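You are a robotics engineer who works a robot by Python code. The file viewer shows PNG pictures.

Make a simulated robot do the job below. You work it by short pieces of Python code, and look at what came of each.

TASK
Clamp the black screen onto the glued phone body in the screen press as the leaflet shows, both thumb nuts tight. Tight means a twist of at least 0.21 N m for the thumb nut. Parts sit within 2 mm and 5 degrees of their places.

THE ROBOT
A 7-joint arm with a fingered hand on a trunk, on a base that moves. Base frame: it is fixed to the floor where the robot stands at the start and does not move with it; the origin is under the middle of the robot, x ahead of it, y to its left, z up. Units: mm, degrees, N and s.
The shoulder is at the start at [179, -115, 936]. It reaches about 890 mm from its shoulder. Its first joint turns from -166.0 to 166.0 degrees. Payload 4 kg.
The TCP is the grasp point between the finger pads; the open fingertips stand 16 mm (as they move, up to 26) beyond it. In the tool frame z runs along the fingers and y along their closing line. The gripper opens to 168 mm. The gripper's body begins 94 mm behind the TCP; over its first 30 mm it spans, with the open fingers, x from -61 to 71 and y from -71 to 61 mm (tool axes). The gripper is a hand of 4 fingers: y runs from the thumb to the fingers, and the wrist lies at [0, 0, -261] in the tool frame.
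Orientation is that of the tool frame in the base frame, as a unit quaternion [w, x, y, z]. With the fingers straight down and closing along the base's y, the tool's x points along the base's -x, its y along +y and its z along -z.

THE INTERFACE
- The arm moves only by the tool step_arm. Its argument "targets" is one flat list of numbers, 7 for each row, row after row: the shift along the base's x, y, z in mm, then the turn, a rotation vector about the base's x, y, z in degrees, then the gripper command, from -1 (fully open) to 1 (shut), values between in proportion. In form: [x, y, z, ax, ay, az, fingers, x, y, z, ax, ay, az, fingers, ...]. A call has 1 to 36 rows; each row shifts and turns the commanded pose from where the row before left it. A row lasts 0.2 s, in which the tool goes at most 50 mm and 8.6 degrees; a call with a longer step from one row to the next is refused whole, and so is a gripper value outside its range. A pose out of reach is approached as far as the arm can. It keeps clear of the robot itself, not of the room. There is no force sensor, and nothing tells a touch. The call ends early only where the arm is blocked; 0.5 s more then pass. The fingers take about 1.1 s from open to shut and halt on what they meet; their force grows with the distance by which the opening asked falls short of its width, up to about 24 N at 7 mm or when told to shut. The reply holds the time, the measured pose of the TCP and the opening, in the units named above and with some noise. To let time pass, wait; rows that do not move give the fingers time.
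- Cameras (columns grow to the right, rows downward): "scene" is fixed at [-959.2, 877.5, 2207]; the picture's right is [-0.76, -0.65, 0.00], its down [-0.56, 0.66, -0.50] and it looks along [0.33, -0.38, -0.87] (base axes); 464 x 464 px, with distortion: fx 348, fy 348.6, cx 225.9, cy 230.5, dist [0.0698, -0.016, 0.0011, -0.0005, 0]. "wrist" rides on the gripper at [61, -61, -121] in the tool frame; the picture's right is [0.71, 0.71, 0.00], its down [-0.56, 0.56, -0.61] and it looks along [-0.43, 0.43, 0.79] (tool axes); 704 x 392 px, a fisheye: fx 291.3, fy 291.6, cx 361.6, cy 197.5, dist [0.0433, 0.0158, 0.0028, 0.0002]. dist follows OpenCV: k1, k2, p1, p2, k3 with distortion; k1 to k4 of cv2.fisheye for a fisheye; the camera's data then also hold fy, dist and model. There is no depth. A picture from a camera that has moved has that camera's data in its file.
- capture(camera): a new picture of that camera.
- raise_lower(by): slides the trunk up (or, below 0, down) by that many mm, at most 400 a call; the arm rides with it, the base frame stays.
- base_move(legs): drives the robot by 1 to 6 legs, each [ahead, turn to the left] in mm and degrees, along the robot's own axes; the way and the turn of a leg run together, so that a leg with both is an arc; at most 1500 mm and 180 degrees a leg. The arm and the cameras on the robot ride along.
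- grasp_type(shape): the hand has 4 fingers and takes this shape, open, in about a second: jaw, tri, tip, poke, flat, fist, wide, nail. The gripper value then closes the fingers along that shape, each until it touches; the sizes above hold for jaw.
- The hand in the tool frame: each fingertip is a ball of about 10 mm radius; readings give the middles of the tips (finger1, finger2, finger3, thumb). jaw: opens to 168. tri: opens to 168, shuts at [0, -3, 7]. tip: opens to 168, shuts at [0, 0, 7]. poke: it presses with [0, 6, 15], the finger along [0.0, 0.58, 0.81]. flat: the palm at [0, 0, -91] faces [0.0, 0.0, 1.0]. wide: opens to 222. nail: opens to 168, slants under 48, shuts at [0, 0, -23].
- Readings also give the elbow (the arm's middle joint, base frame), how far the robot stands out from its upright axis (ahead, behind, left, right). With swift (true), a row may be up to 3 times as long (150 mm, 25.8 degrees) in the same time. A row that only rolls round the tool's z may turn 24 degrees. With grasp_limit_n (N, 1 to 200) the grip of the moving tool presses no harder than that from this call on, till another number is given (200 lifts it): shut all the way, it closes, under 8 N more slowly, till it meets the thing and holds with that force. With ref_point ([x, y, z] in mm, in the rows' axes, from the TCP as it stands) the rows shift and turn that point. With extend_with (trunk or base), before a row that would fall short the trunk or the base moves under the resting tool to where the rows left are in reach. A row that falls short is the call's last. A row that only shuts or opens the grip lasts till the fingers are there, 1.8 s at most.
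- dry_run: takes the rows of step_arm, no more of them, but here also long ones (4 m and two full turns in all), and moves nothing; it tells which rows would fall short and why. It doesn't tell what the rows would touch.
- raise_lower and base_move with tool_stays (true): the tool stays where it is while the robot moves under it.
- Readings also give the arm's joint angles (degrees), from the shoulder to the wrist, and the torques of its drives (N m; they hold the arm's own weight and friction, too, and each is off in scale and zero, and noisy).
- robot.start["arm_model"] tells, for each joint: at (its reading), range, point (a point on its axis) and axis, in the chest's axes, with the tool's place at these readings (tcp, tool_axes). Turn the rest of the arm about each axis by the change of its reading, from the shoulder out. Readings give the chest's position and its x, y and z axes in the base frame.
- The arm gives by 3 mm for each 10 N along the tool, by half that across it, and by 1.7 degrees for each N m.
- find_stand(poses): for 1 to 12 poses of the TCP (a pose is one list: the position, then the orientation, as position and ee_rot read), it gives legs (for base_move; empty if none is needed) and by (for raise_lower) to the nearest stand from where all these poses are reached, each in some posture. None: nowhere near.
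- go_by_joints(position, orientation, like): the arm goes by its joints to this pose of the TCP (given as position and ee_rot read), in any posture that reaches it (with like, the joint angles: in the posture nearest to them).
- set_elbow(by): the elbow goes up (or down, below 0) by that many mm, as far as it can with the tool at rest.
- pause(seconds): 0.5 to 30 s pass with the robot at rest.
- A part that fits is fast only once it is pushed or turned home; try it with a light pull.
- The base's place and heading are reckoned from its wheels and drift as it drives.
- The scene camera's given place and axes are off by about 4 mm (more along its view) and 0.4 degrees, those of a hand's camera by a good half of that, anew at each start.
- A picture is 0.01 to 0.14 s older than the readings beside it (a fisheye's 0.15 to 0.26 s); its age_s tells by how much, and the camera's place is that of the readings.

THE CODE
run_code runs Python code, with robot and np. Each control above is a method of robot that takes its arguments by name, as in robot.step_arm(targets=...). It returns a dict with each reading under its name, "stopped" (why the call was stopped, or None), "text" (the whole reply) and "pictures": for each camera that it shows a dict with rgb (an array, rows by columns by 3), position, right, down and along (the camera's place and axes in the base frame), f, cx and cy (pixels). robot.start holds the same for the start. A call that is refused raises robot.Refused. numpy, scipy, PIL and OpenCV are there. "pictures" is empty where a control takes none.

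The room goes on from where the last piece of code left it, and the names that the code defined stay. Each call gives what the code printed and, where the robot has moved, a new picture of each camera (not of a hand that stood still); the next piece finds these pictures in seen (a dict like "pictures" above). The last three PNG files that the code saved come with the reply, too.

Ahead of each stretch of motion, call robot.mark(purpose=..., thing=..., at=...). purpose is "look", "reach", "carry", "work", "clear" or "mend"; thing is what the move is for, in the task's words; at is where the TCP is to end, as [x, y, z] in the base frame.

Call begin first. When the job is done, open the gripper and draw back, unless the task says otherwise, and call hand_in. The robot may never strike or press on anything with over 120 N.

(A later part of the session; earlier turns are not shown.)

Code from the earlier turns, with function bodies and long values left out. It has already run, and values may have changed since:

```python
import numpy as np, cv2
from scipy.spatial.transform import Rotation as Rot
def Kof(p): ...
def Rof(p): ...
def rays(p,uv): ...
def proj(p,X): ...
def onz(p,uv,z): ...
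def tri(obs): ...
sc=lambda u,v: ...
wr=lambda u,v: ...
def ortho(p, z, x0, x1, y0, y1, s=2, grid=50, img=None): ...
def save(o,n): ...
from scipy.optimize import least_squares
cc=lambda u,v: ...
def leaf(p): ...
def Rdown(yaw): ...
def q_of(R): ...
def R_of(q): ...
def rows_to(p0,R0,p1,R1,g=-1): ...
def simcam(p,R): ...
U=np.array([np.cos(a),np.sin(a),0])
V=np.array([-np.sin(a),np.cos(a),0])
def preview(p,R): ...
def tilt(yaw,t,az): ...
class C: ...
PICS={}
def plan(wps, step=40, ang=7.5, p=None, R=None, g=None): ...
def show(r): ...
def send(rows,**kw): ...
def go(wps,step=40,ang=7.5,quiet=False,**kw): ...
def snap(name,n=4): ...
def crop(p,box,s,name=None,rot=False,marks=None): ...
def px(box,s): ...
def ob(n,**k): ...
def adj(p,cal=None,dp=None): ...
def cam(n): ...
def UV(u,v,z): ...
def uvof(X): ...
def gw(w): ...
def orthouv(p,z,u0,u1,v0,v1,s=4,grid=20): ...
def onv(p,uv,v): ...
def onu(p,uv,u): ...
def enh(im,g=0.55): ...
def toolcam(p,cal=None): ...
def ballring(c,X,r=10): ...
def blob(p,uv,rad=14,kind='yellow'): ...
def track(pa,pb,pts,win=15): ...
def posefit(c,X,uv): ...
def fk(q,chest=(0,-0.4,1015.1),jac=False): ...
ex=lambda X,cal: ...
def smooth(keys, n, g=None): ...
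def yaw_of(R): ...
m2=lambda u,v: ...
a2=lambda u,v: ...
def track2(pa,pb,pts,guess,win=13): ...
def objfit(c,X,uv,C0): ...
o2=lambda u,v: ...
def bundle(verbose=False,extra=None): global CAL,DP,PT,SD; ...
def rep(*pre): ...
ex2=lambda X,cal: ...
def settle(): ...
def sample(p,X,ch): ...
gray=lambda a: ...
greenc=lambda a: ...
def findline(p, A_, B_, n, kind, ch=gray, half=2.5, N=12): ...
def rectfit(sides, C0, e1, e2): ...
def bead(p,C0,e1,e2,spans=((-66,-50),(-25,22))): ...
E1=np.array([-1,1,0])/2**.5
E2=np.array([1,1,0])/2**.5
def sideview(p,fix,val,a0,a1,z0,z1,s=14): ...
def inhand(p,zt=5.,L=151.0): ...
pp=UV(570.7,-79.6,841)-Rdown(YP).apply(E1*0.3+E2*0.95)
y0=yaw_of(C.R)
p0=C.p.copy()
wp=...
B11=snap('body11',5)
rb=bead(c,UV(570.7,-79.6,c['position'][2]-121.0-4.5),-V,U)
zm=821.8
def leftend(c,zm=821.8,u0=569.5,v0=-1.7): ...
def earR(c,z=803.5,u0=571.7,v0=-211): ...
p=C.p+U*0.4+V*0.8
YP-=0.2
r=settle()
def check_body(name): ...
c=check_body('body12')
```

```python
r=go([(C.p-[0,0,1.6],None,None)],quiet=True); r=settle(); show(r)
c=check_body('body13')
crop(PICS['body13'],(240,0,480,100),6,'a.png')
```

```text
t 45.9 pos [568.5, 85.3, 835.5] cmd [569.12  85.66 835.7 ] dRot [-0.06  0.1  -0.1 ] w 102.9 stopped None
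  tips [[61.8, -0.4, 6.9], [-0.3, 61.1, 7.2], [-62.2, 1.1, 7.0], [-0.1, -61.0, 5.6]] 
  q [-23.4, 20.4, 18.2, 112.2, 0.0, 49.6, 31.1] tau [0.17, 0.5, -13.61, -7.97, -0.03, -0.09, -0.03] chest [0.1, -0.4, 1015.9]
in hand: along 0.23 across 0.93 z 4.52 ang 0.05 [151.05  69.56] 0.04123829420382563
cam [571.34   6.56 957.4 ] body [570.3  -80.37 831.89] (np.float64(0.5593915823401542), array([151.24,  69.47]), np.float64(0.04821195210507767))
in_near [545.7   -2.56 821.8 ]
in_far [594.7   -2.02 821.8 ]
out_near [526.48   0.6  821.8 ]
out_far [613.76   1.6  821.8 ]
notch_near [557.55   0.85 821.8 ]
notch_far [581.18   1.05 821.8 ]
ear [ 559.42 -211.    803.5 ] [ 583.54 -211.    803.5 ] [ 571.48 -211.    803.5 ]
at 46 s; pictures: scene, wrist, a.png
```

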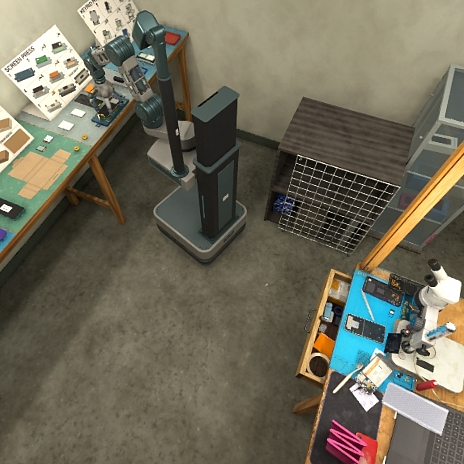

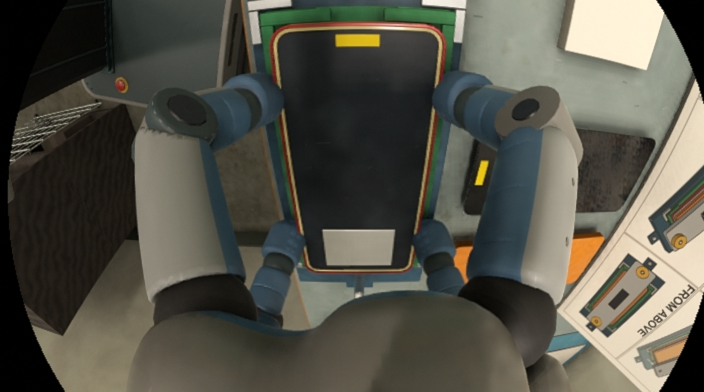

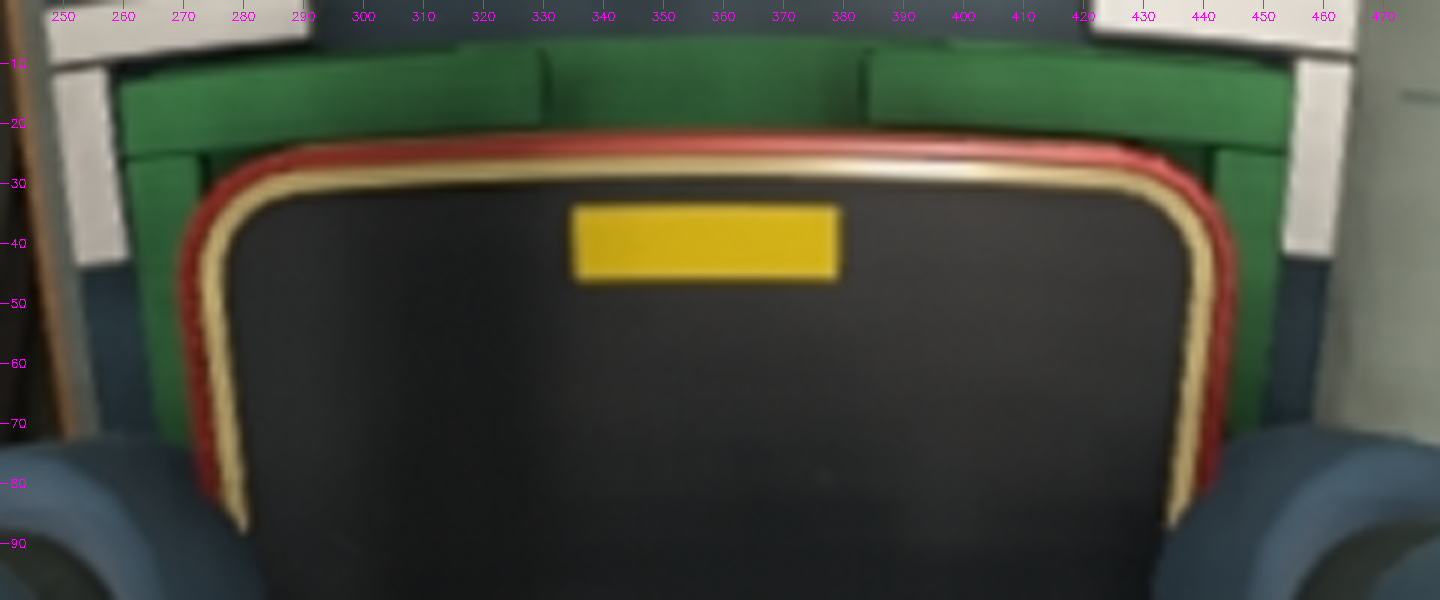

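```python
robot.mark(purpose='clear',thing='phone body',at=list(C.p-[0,0,1]))
r=go([(C.p-[0,0,1.0],None,None),(None,None,None),(None,None,gw(100)),(None,None,gw(105)),(None,None,gw(110)),(None,None,gw(122))],quiet=True); r=settle(); show(r)
B14=snap('body14',5); c=cam('body14'); print(uvof(c['position']))
for z in(827.,828.):
    rb=bead(c,UV(570.7,-80,z),-V,U); print('body',uvof(rb[0]),rb[1:])
o=leftend(c,u0=570.2); earR(c)
crop(B14,(160,0,560,310),4,'a.png')
```

```text
t 48.4 pos [568.5, 85.4, 835.4] cmd [569.12  85.66 834.7 ] dRot [-0.06  0.1  -0.1 ] w 121.9 stopped None
  tips [[70.8, 0.3, 6.5], [0.2, 69.8, 6.9], [-69.7, -0.3, 6.8], [-0.4, -70.5, 6.7]] 
  q [-23.4, 20.4, 18.2, 112.2, 0.0, 49.6, 31.1] tau [-0.22, 0.45, -12.99, -7.32, -0.04, -0.08, 0.0] chest [0.0, -0.4, 1015.9]
[571.37   6.66 957.3 ]
body [570.42 -78.26 827.  ] (np.float64(0.6037410580798724), array([148.59,  69.33]), np.float64(0.0920899550927885))
body [570.41 -79.06 828.  ] (np.float64(0.5621407120462913), array([150.34,  68.8 ]), np.float64(0.11952568905334715))
in_near [545.7   -2.16 821.8 ]
in_far [594.7   -1.92 821.8 ]
out_near [526.42   0.6  821.8 ]
out_far [613.75   1.6  821.8 ]
notch_near [557.51   0.85 821.8 ]
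notch_far [581.16   1.05 821.8 ]
ear [ 559.49 -211.    803.5 ] [ 583.58 -211.    803.5 ] [ 571.53 -211.    803.5 ]
at 48 s; pictures: scene, wrist, a.png
```

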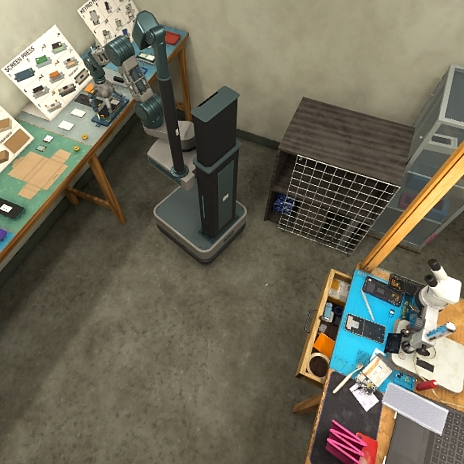

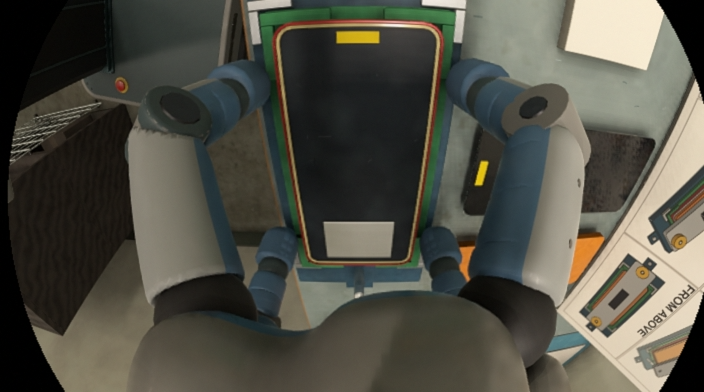

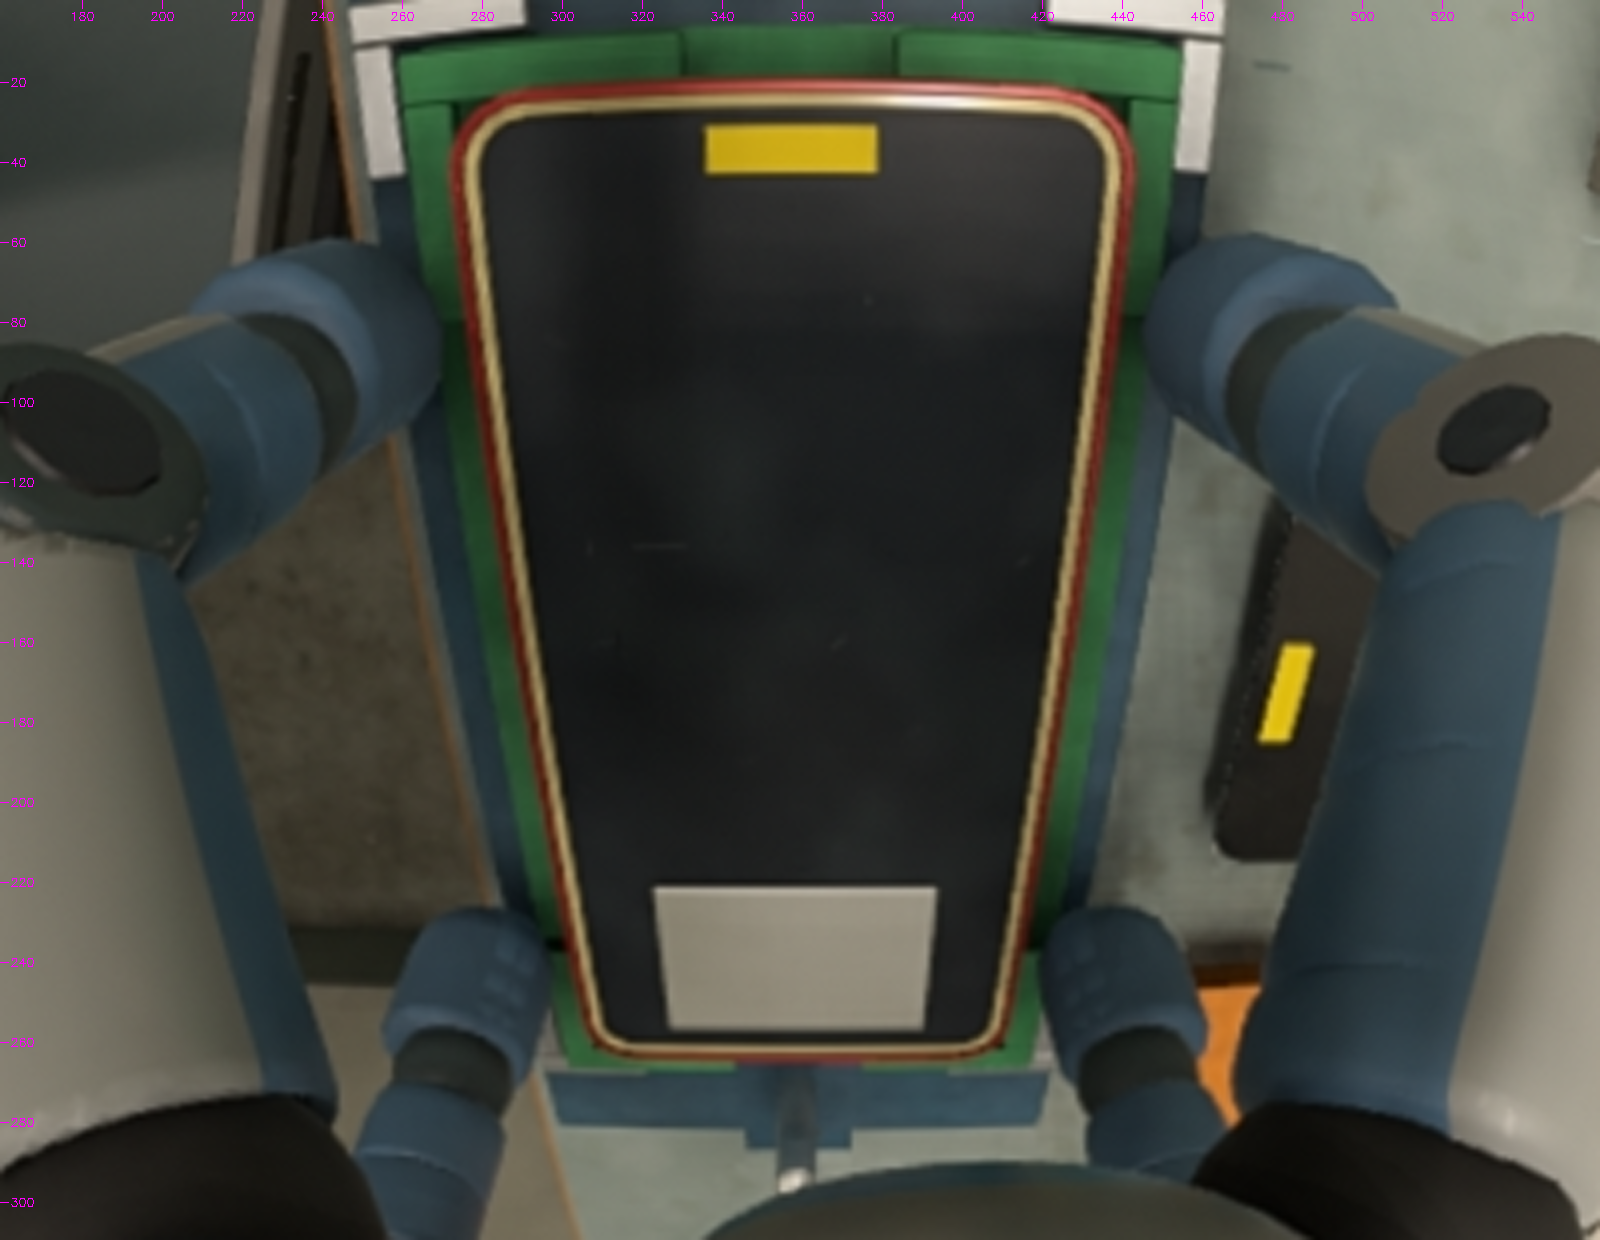

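```python
def fit6(c,S,C0,e1,e2,L,W):
    # S: side-> 3D points (only their rays count)
    o=np.array(c['position']); n0=np.cross(e1,e2)
    def pose(x):
        R=Rot.from_rotvec(e1*x[0]+e2*x[1]+n0*x[2],degrees=True); return C0+x[3:],R.apply(e1),R.apply(e2),R.apply(n0)
    def f(x):
        cc,a,b,n=pose(x); r=[]
        for k,Pp in S.items():
            d=Pp-o; t=((cc-o)@n)/(d@n); Q=o+d*t[:,None]-cc
            r.append(Q@(a if k[0]=='a' else b)-(L/2 if k[0]=='a' else W/2)*(1 if k[1]=='+' else -1))
        return np.concatenate(r)
    r=least_squares(f,np.zeros(6),loss='soft_l1',f_scale=.15); cc,a,b,n=pose(r.x)
    return cc,a,b,r.x,np.median(np.abs(r.fun))
def beadS(p,C0,e1,e2,spans=((-66,-52),(-22,22),(58,66))):
    S={}
    for sg,k in((1,'+'),(-1,'-')):
        S['a'+k]=findline(p,C0+e1*75.3*sg-e2*24,C0+e1*75.3*sg+e2*24,e1,'ridge',greenc,3.5)
        S['b'+k]=np.vstack([findline(p,C0+e2*34.7*sg+e1*a,C0+e2*34.7*sg+e1*b,e2,'ridge',greenc,2.5,8) for a,b in spans])
    return S
def body6(name,z,v=-79.5):
    c=cam(name); C0=UV(570.4,v,z); S=beadS(c,C0,-V,U); cc,a,b,x,res=fit6(c,S,C0,-V,U,151.05,69.5)
    print(name,'centre',uvof(cc),'roll,pitch,yaw',x[:3],'res %.2f'%res,'ends',uvof(cc-a*75.5),uvof(cc+a*75.5)); return cc,a,b
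body6('body13',832,-80.3); body6('body14',828)
```

```text
body13 centre [570.32 -80.33 831.9 ] roll,pitch,yaw [-0.38 -0.08  0.51] res 0.03 ends [569.65  -4.84 831.8 ] [ 571.   -155.83  832.  ]
body14 centre [570.34 -79.43 826.23] roll,pitch,yaw [0.22 0.88 0.53] res 0.05 ends [569.65  -3.94 827.39] [ 571.04 -154.92  825.07]
at 48 s; pictures: none, as the robot has not moved
```

```python
robot.mark(purpose='mend',thing='phone body',at=list(C.p-V*2))
r=go([(None,None,gw(101))],grasp_limit_n=3)
r=go([(C.p-V*2.2,None,None,1.1)],quiet=True); r=settle(); show(r)
B15=snap('body15',5); body6('body15',827,-80); o=leftend(cam('body15'),u0=570.2)
crop(B15,(160,0,560,310),4,'a.png')
```

```text
t 49.2 pos [568.6, 85.2, 835.7] cmd [569.12  85.66 834.7 ] dRot [-0.06  0.1  -0.1 ] w 107.8 stopped None
  tips [[63.9, -0.6, 6.9], [0.1, 62.7, 7.6], [-63.0, 0.4, 7.3], [0.2, -64.8, 7.2]] 
  q [-23.4, 20.4, 18.2, 112.1, 0.0, 49.7, 31.1] tau [-0.25, 0.41, -12.88, -6.93, 0.1, -0.07, -0.08] chest [0.0, -0.4, 1015.9]
t 50.4 pos [571.0, 83.0, 835.1] cmd [569.74  83.55 834.7 ] dRot [-0.16  0.04  0.06] w 107.2 stopped None
  tips [[62.4, -0.1, 6.7], [0.1, 62.7, 7.6], [-63.0, 0.4, 7.3], [0.2, -63.6, 7.0]] 
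  q [-23.2, 20.4, 18.4, 112.1, 0.1, 49.5, 30.8] tau [0.24, 1.04, -11.9, -6.92, 0.36, -0.27, -0.01] chest [-0.2, -0.3, 1015.9]
body15 centre [571.19 -78.76 825.01] roll,pitch,yaw [ 0.21 -1.73  0.67] res 0.24 ends [570.31  -3.3  822.73] [ 572.07 -154.22  827.28]
in_near [545.7   -0.67 821.8 ]
in_far [594.7   -0.52 821.8 ]
out_near [527.65   0.6  821.8 ]
out_far [612.17   1.6  821.8 ]
notch_near [558.51   0.85 821.8 ]
notch_far [582.05   1.05 821.8 ]
at 50 s; pictures: scene, wrist, a.png
```

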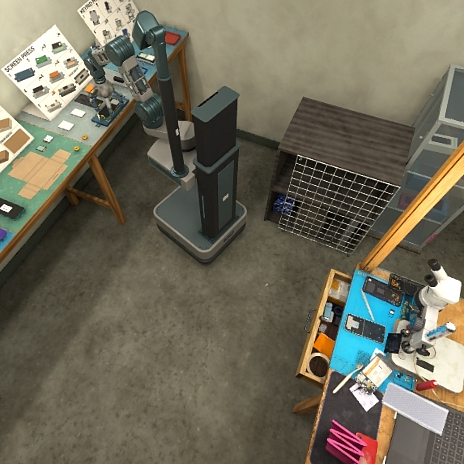

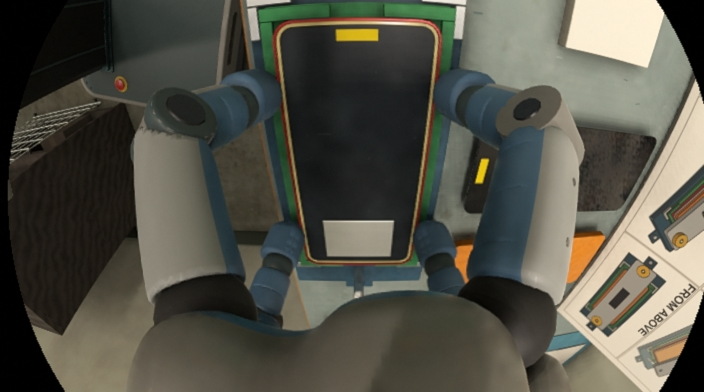

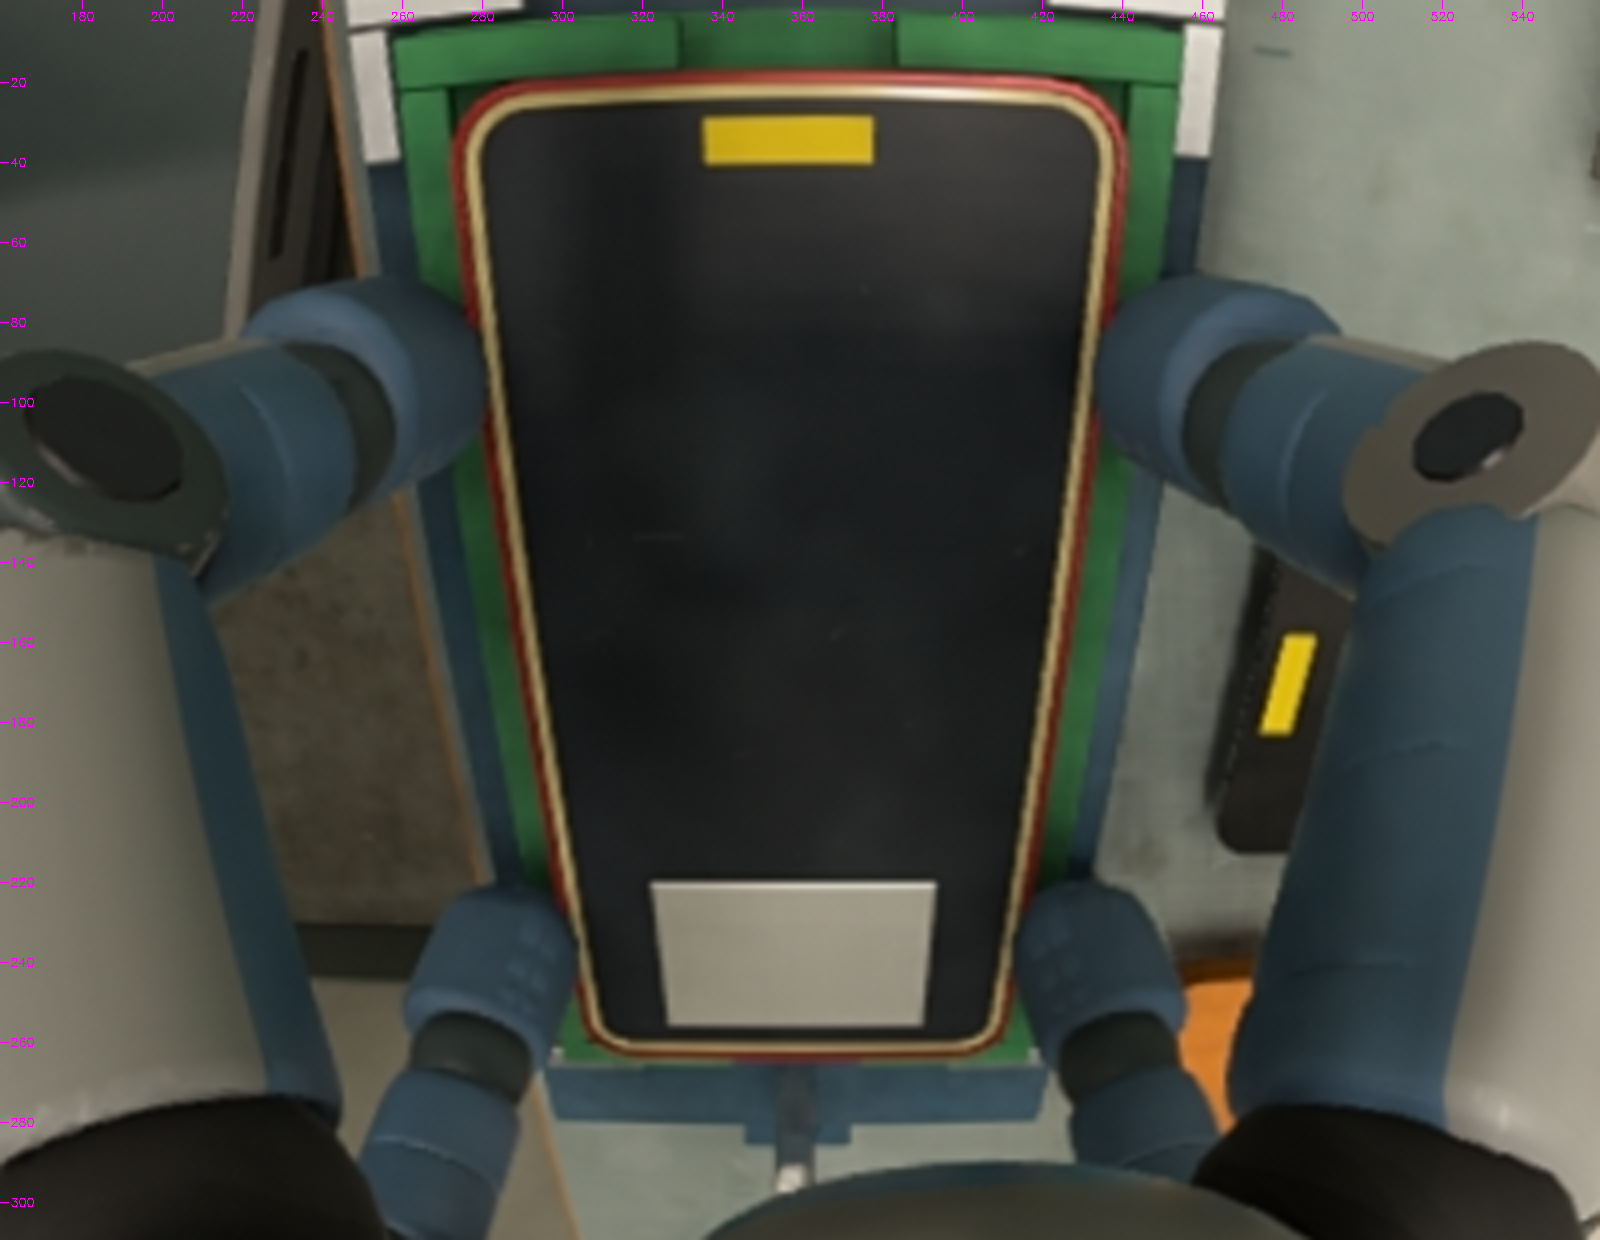

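```python
def body6(name,z,v=-79.5,u=570.6,spans=((-68,-56),(-28,22))):
    c=cam(name); C0=UV(u,v,z); S=beadS(c,C0,-V,U,spans); cc,a,b,x,res=fit6(c,S,C0,-V,U,151.05,69.5)
    print(name,'centre',uvof(cc),'roll,pitch,yaw',x[:3],'res %.2f'%res,'ends',uvof(cc-a*75.5),uvof(cc+a*75.5)); return cc,a,b
body6('body13',832,-80.3); body6('body14',826); body6('body15',825,-78.8,571.2)
print(uvof(cam('body15')['position']))
```

```text
body13 centre [570.34 -80.34 831.91] roll,pitch,yaw [-0.37 -0.07  0.53] res 0.04 ends [569.64  -4.84 831.83] [ 571.04 -155.83  832.  ]
body14 centre [570.41 -79.45 826.22] roll,pitch,yaw [-0.08  0.84  0.54] res 0.03 ends [569.69  -3.96 827.33] [ 571.12 -154.94  825.11]
body15 centre [571.17 -78.57 823.9 ] roll,pitch,yaw [ 0.02 -0.07  0.6 ] res 0.04 ends [570.37  -3.07 823.81] [ 571.96 -154.06  823.99]
[572.47   6.86 955.8 ]
at 50 s; pictures: none, as the robot has not moved
```

```python
def ortho_e(n,z,u0,u1,v0,v1,s=6,g=.6):
    c=dict(cam(n)); c['rgb']=enh(c['rgb'],g); return orthouv(c,z,u0,u1,v0,v1,s,10)
save(np.hstack([ortho_e('mid',810,630,810,-165,-40,6),ortho_e('body15',810,630,810,-165,-40,6)]),'a.png')
print(uvof(onz(cam('body15'),[blob(B15,(481,171),20)],809.3)))
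```

```text
[[648.51 -85.72 809.3 ]]
at 50 s; pictures: a.png
```

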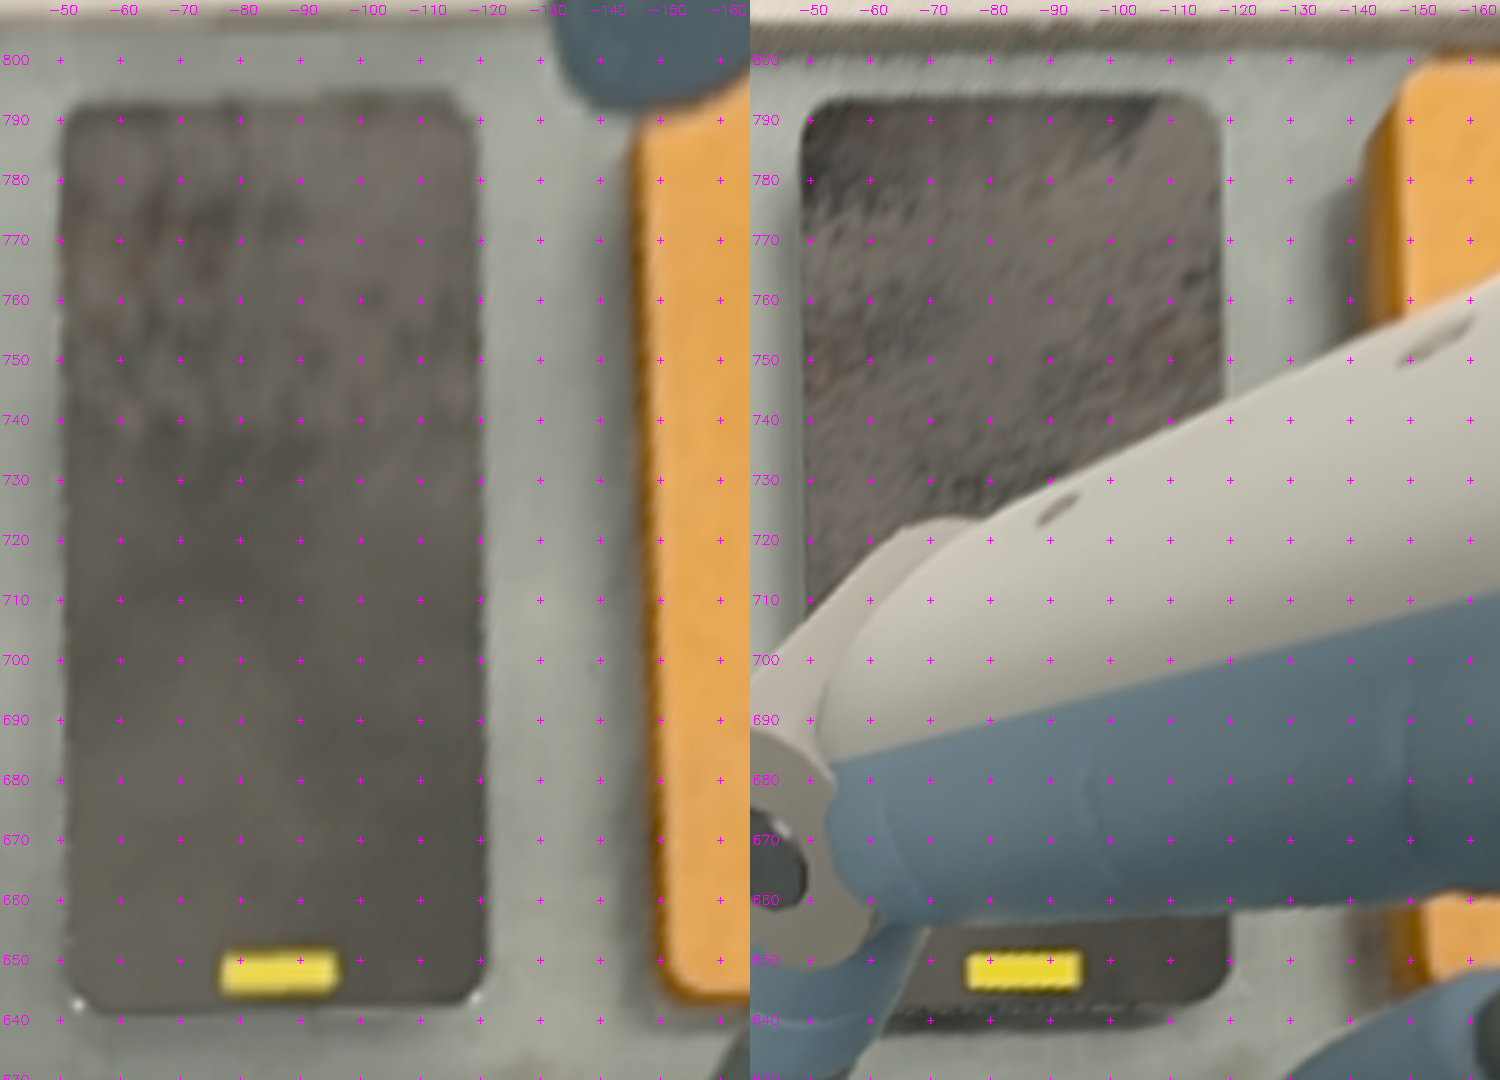

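```python
robot.mark(purpose='clear',thing='phone body',at=list(C.p+[0,0,30]))
r=go([(None,None,gw(109)),(None,None,gw(117))],quiet=True)
YS=17.1-45-0.1
ps=UV(717.8,-85.4,840)+[0.3,0.3,0]
robot.mark(purpose='reach',thing='black screen',at=list(ps))
y0=yaw_of(C.R); p0=C.p.copy()
wp=smooth([(0,p0,y0),(0.12,p0+[0,0,26],y0),(0.25,p0+[5,1,48],y0+10),(0.55,UV(650,-83,885),y0+50),(0.82,ps+[-5,-1,24],YS-6),(0.93,ps+[0,0,6],YS),(1,ps,YS)],17)
r=go(wp,quiet=True); r=settle(); show(r)
S1=snap('scr1',5)
save(ortho_e('scr1',810,625,810,-165,-10,7),'a.png')
```

```text
t 56.2 pos [715.0, 121.0, 841.3] cmd [713.01 121.04 840.  ] dRot [ 0.03  0.11 -0.13] w 117.2 stopped None
  tips [[67.6, -0.2, 6.5], [-0.5, 68.0, 7.2], [-68.4, 0.7, 6.8], [0.3, -68.1, 6.3]] 
  q [-9.5, -1.2, 47.7, 62.5, -0.3, 70.0, -50.9] tau [0.0, 0.59, -19.6, -8.53, 0.03, -0.09, 0.01] chest [0.0, -0.4, 1015.9]
at 56 s; pictures: scene, wrist, a.png
```

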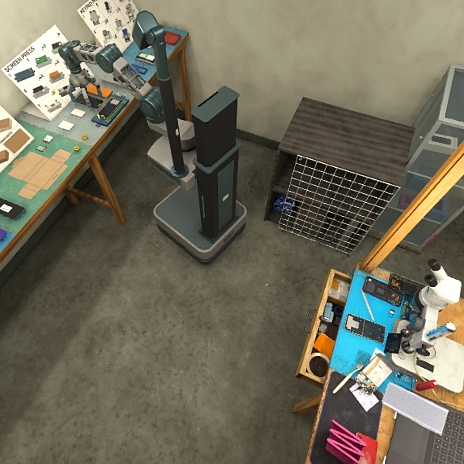

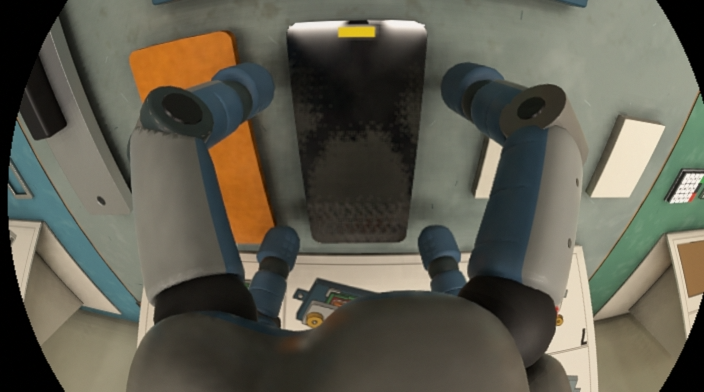

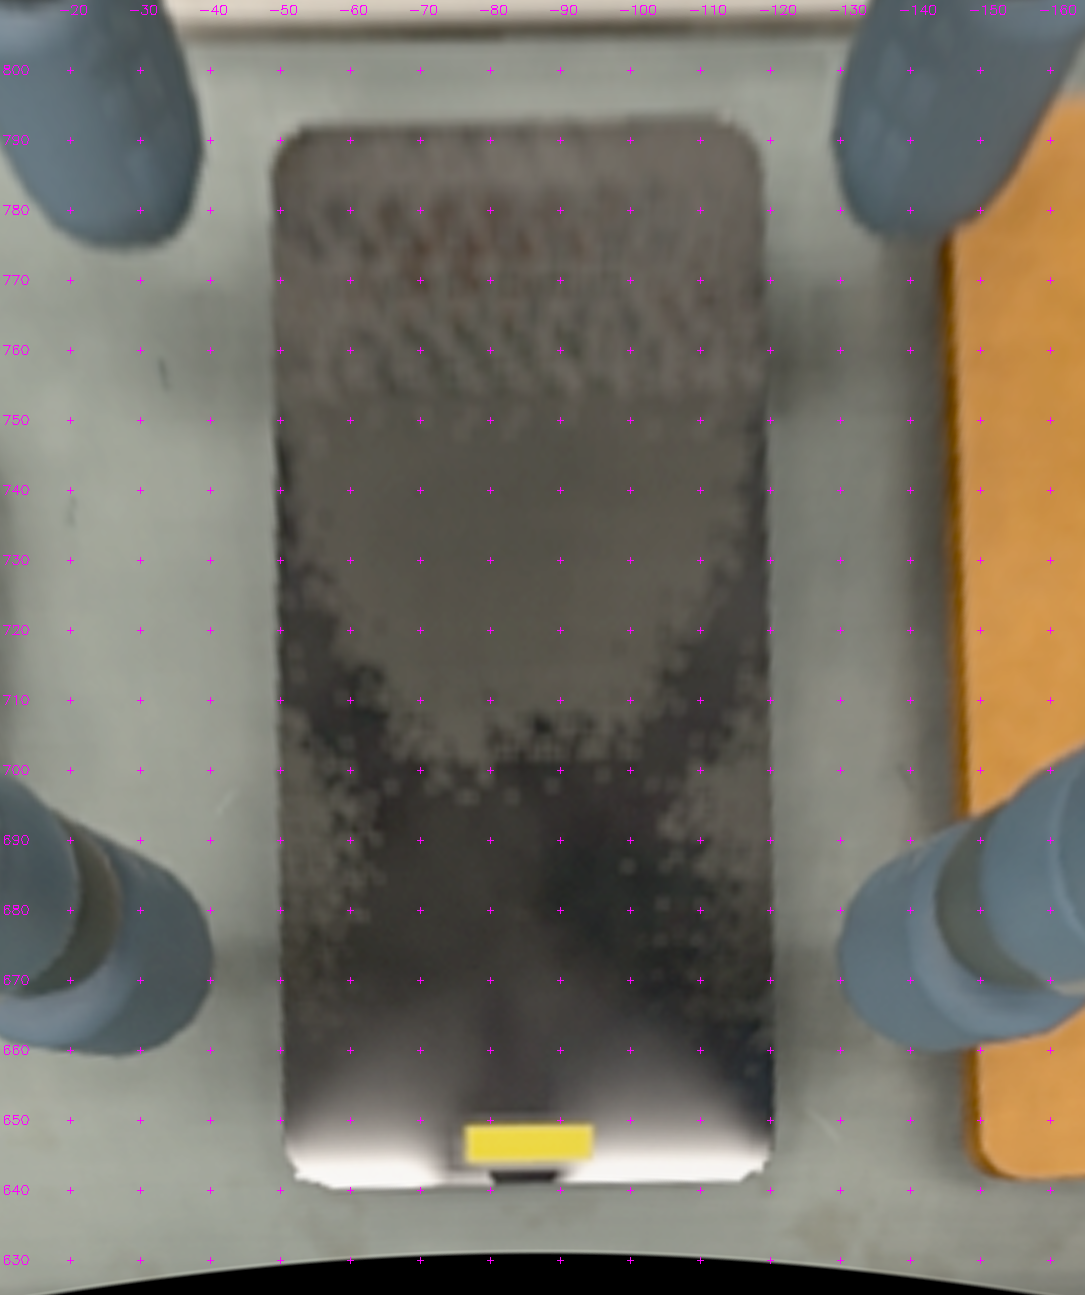

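```python
p2=C.p.copy()-U*0.5; p2[2]=815.8
robot.mark(purpose='reach',thing='black screen',at=list(p2))
r=go([(p2+[0,0,6],Rdown(YS+0.3),None,9),(p2,None,None,2)],quiet=True); r=settle(); show(r); YS+=0.3
S2=snap('scr2',4); print(S2['position'],fk(r['joint angles'],r['chest position'])[0])
ob('scr yellow',scr1=blob(S1,(356,32),26),scr2=blob(S2,(357,38),28))
crop(S2,(160,0,560,300),4,'a.png')
```

```text
t 58.3 pos [712.8, 119.7, 815.7] cmd [712.53 120.9  815.8 ] dRot [-0.2   0.17  0.04] w 116.6 stopped None
  tips [[67.6, -0.2, 6.5], [-0.5, 68.0, 7.2], [-68.4, 0.7, 6.8], [0.3, -68.1, 6.3]] 
  q [-9.3, -1.4, 49.2, 64.8, -0.1, 66.2, -51.6] tau [0.15, 0.55, -18.04, -6.8, 0.09, 0.17, -0.02] chest [0.0, -0.4, 1015.9]
[630.7  94.2 938.7] [712.5  119.02 815.7 ]
at 58 s; pictures: scene, wrist, a.png
```

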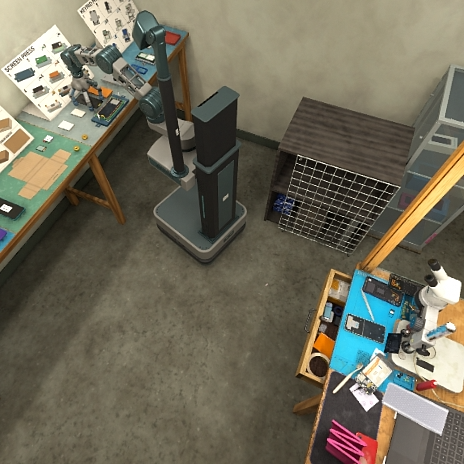

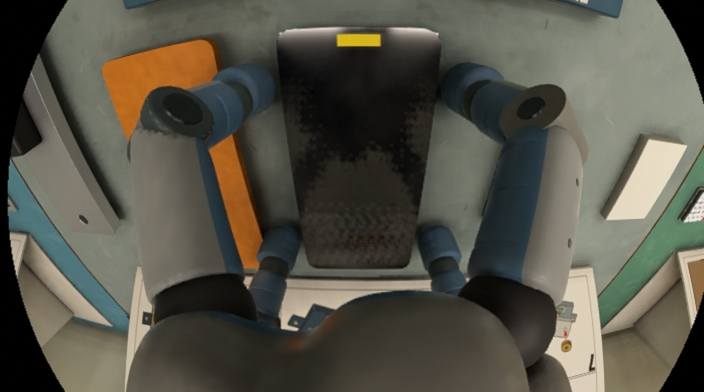

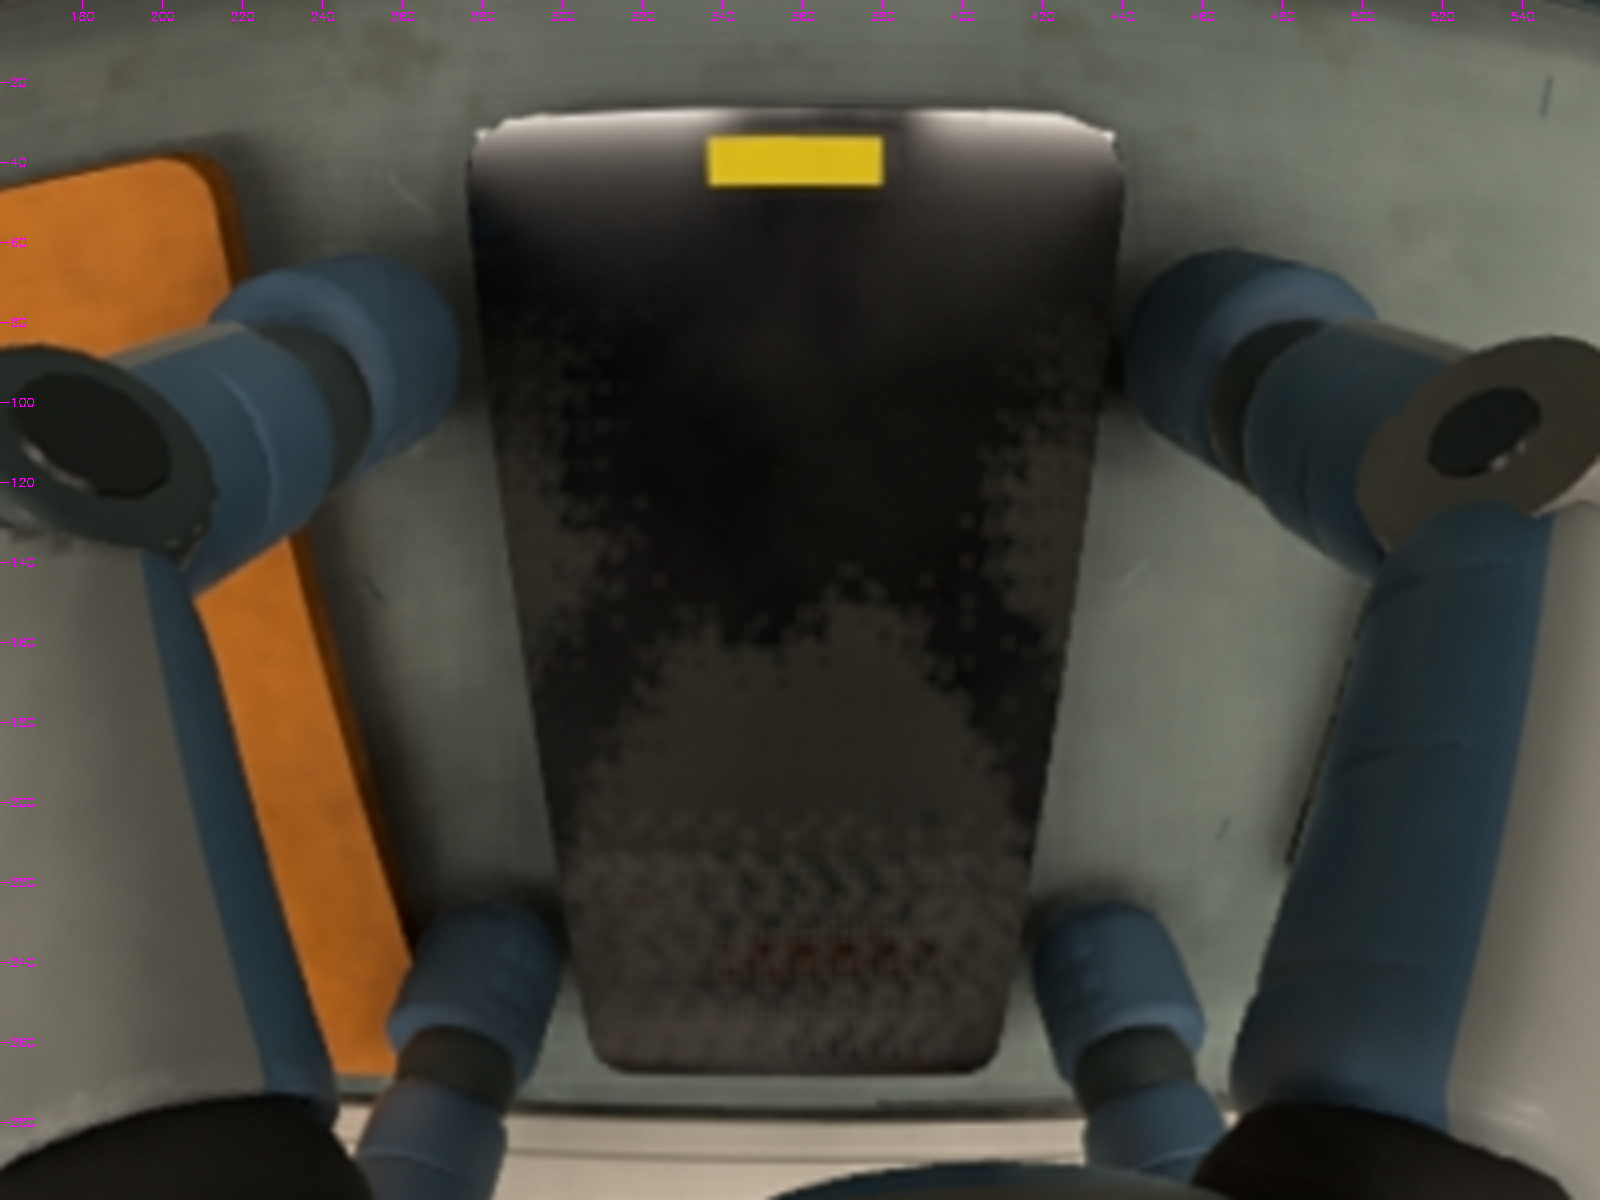

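```python
r=go([(None,None,gw(89))],grasp_limit_n=14)
S3=snap('scr3',3)
def scrS(p,C0,e1,e2,spans=((-66,-54),(-24,20)),near=True):
    S={}
    for sg,k in((1,'+'),(-1,'-')):
        kind='up' if sg>0 else 'down'
        S['b'+k]=np.vstack([findline(p,C0+e2*35.2*sg+e1*a,C0+e2*35.2*sg+e1*b,e2,kind,lambda a:a.mean(2)**.5,2.,8) for a,b in spans])
    S['a+']=findline(p,C0+e1*76-e2*24,C0+e1*76+e2*24,e1,'up',lambda a:a.mean(2)**.5,3)
    return S
def yel(p,uv): return blob(p,uv,28)
print(yel(S2,(358,40)),yel(S3,(358,40)))
robot.mark(purpose='carry',thing='black screen',at=list(UV(570.7,-79.6,840)))
r=go([(C.p+[0,0,9],None,None,3)],quiet=True); r=settle(); show(r)
S4=snap('scr4',4); print(yel(S4,(358,40)))
save(np.hstack([crop(S3,(230,0,490,290),3),crop(S4,(230,0,490,290),3)]),'a.png')
```

```text
t 59.0 pos [712.4, 119.5, 816.2] cmd [712.53 120.9  815.8 ] dRot [-0.2   0.17  0.04] w 102.7 stopped None
  tips [[61.6, -0.2, 7.0], [0.0, 61.5, 6.6], [-59.7, 0.1, 6.5], [-0.1, -61.3, 7.1]] 
  q [-9.3, -1.4, 49.1, 64.9, -0.1, 66.2, -51.6] tau [0.16, 0.5, -17.19, -7.51, -0.06, -0.01, 0.02] chest [-0.2, -0.4, 1015.9]
(np.float64(358.3081038095915), np.float64(39.70167708079223)) (np.float64(356.9339174672852), np.float64(41.65154688320507))
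t 60.4 pos [711.9, 119.5, 825.3] cmd [712.53 120.9  824.8 ] dRot [-0.06  0.25  0.04] w 97.4 stopped None
  tips [[58.4, 0.1, 7.1], [0.2, 58.9, 6.7], [-57.3, 0.0, 6.0], [-0.6, -58.2, 6.0]] 
  q [-9.3, -1.4, 48.4, 64.5, -0.3, 67.3, -51.4] tau [0.06, 0.43, -19.54, -8.53, 0.02, -0.08, -0.01] chest [0.1, -0.4, 1015.9]
(np.float64(356.0995135996079), np.float64(42.18312790982603))
at 60 s; pictures: scene, wrist, a.png
```

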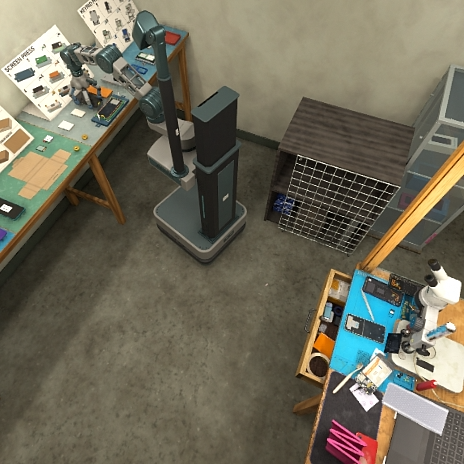

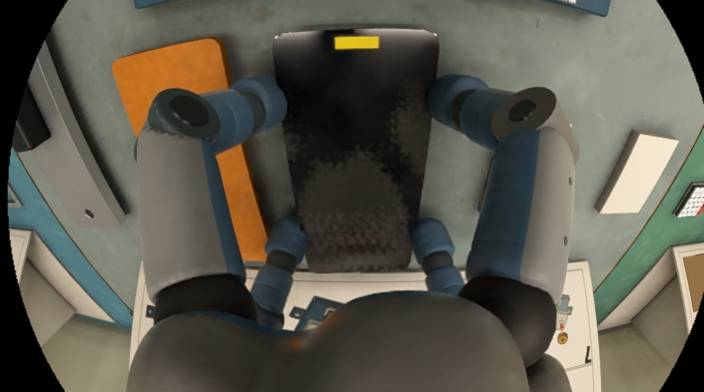

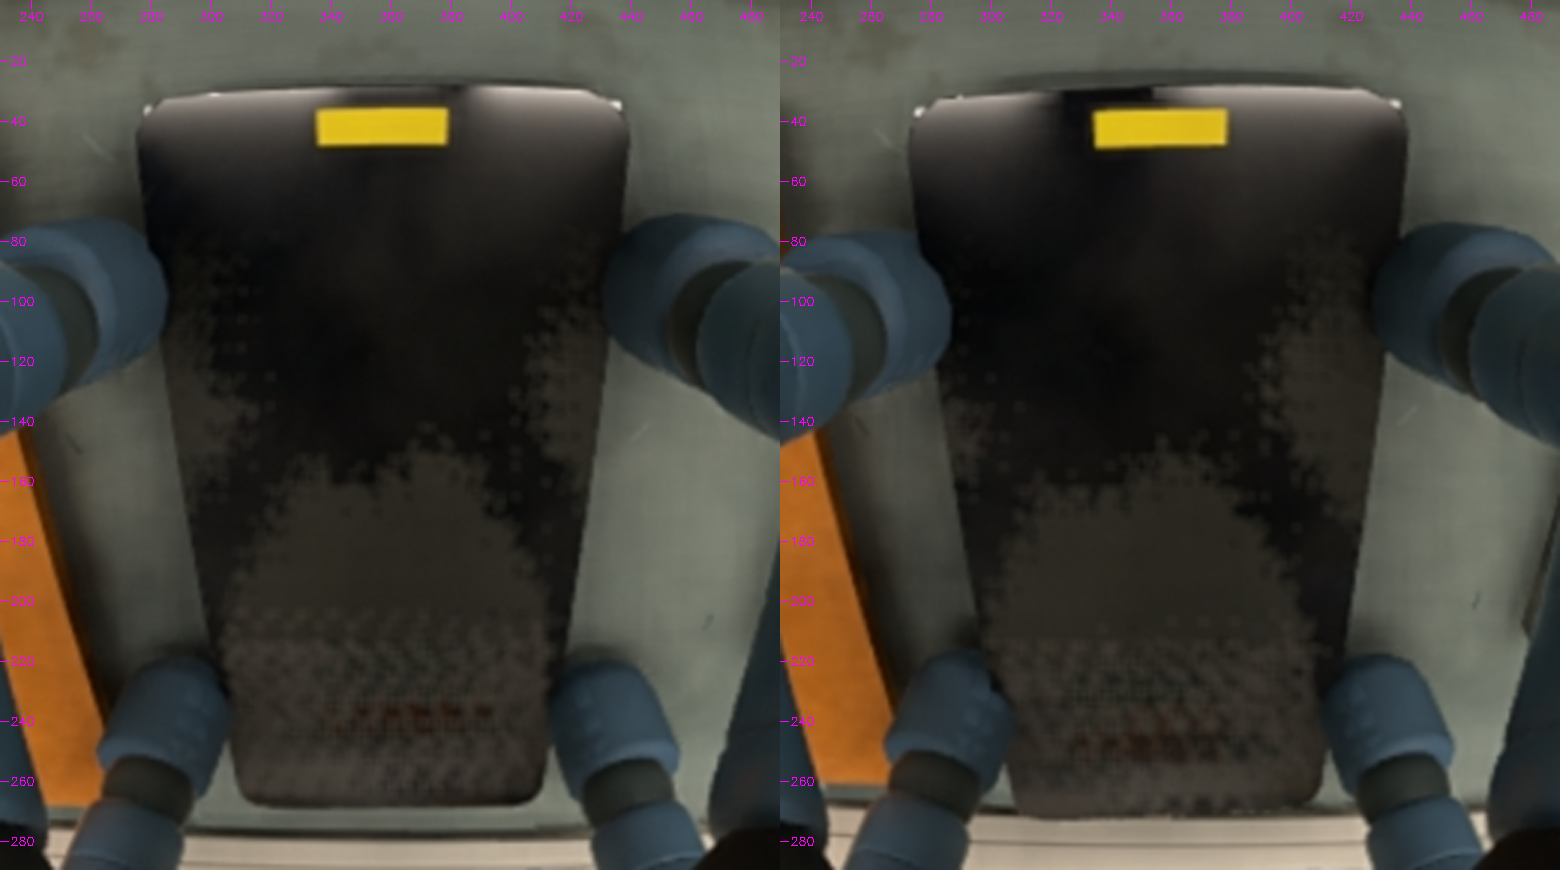

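```python
sq=lambda a:a.mean(2)**.5
yl=lambda a:(a[...,0]+a[...,1])/2-a[...,2]
def fitlines(c,lines,C0,e1,e2,x0=None):
    # lines: list of (axis 'a'/'b', offset, pts)
    o=np.array(c['position']); n0=np.cross(e1,e2)
    def pose(x):
        R=Rot.from_rotvec(e1*x[0]+e2*x[1]+n0*x[2],degrees=True); return C0+x[3:],R.apply(e1),R.apply(e2),R.apply(n0)
    def f(x):
        cc,a,b,n=pose(x); r=[]
        for k,off,Pp in lines:
            d=Pp-o; t=((cc-o)@n)/(d@n); Q=o+d*t[:,None]-cc; r.append(Q@(a if k=='a' else b)-off)
        return np.concatenate(r)
    r=least_squares(f,np.zeros(6),loss='soft_l1',f_scale=.15); cc,a,b,n=pose(r.x)
    return cc,a,b,np.median(np.abs(r.fun))
SCR=dict(hw=35.1,hl=76.,y0=-72.7,y1=-67.2,yw=9.1)
def scrlines(p,C0,e1,e2,half=2.5,spans=((-66,-54),(-24,20))):
    L=[]; m=SCR
    for sg in(1,-1):
        L.append(('b',m['hw']*sg,np.vstack([findline(p,C0+e2*m['hw']*sg+e1*a,C0+e2*m['hw']*sg+e1*b,e2,'up' if sg>0 else 'down',sq,half,8) for a,b in spans])))
    L.append(('a',m['hl'],findline(p,C0+e1*m['hl']-e2*24,C0+e1*m['hl']+e2*24,e1,'up',sq,half+2)))
    L.append(('a',m['y0'],findline(p,C0+e1*m['y0']-e2*6,C0+e1*m['y0']+e2*6,e1,'up',yl,half,6)))
    L.append(('a',m['y1'],findline(p,C0+e1*m['y1']-e2*6,C0+e1*m['y1']+e2*6,e1,'down',yl,half,6)))
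    return L
c=cam('scr1'); t=np.radians(.62); e1=U*np.cos(t)+V*np.sin(t); e2=-U*np.sin(t)+V*np.cos(t); C0=UV(716.7,-84.8,810)
for k,off,Pp in scrlines(c,C0,e1,e2,2.5,((-66,-10),(-10,66))): print(k,off,np.median((Pp-C0)@(e1 if k=='a' else e2)),np.std((Pp-C0)@(e1 if k=='a' else e2)))
def scr_inhand(p,C0=np.array([0,0,5.5])+E2*1.,e1=E1,e2=E2):
    c=toolcam(p)
    for h in(3,2,1.5):
        C0,e1,e2,res=fitlines(c,scrlines(c,C0,e1,e2,h),C0,e1,e2)
    print('along %.2f across %.2f z %.2f yaw %.2f pitch %.2f roll %.2f res %.2f'%(C0@E1,C0@E2,C0[2],np.degrees(e1@E2),np.degrees(e1[2]),np.degrees(e2[2]),res),' z at fingers (f1,f2,f3,th)',np.array([(C0+e1*a*42+e2*b*35)[2] for a,b in((-1,1),(1,1),(1,-1),(-1,-1))]))
    return C0,e1,e2
for p in(S2,S3,S4): H_=scr_inhand(p)
C0,e1,e2=H_; ct=toolcam(S4); out=np.array([C0+e1*a*76+e2*b*35.1 for a,b in((1,1),(1,-1),(-1,-1),(-1,1),(1,1))]); pts=np.concatenate([np.linspace(out[i],out[i+1],20) for i in range(4)])
q=dict(S4);q['rgb']=enh(S4['rgb'],.7); crop(q,(230,10,490,290),5,'a.png',marks=[proj(ct,pts)])
```

```text
b 35.1 35.17499999999999 0.11788335071162745
b -35.1 -35.10000000000004 0.1624699491444464
a 76.0 75.825 0.4597704741378
a -72.7 -72.52499999999998 0.03726779962500285
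a -67.2 -67.52499999999996 0.02499999999997963
along 0.10 across 1.05 z 6.19 yaw -0.34 pitch 0.02 roll 0.42 res 0.05  z at fingers (f1,f2,f3,th) [6.43 6.45 5.95 5.92]
along 0.95 across 1.37 z 6.50 yaw 0.36 pitch 0.07 roll 0.96 res 0.10  z at fingers (f1,f2,f3,th) [7.04 7.14 5.96 5.87]
along 0.93 across 0.30 z 3.87 yaw 0.24 pitch -0.45 roll -0.17 res 0.11  z at fingers (f1,f2,f3,th) [4.09 3.44 3.65 4.3 ]
at 60 s; pictures: a.png
```

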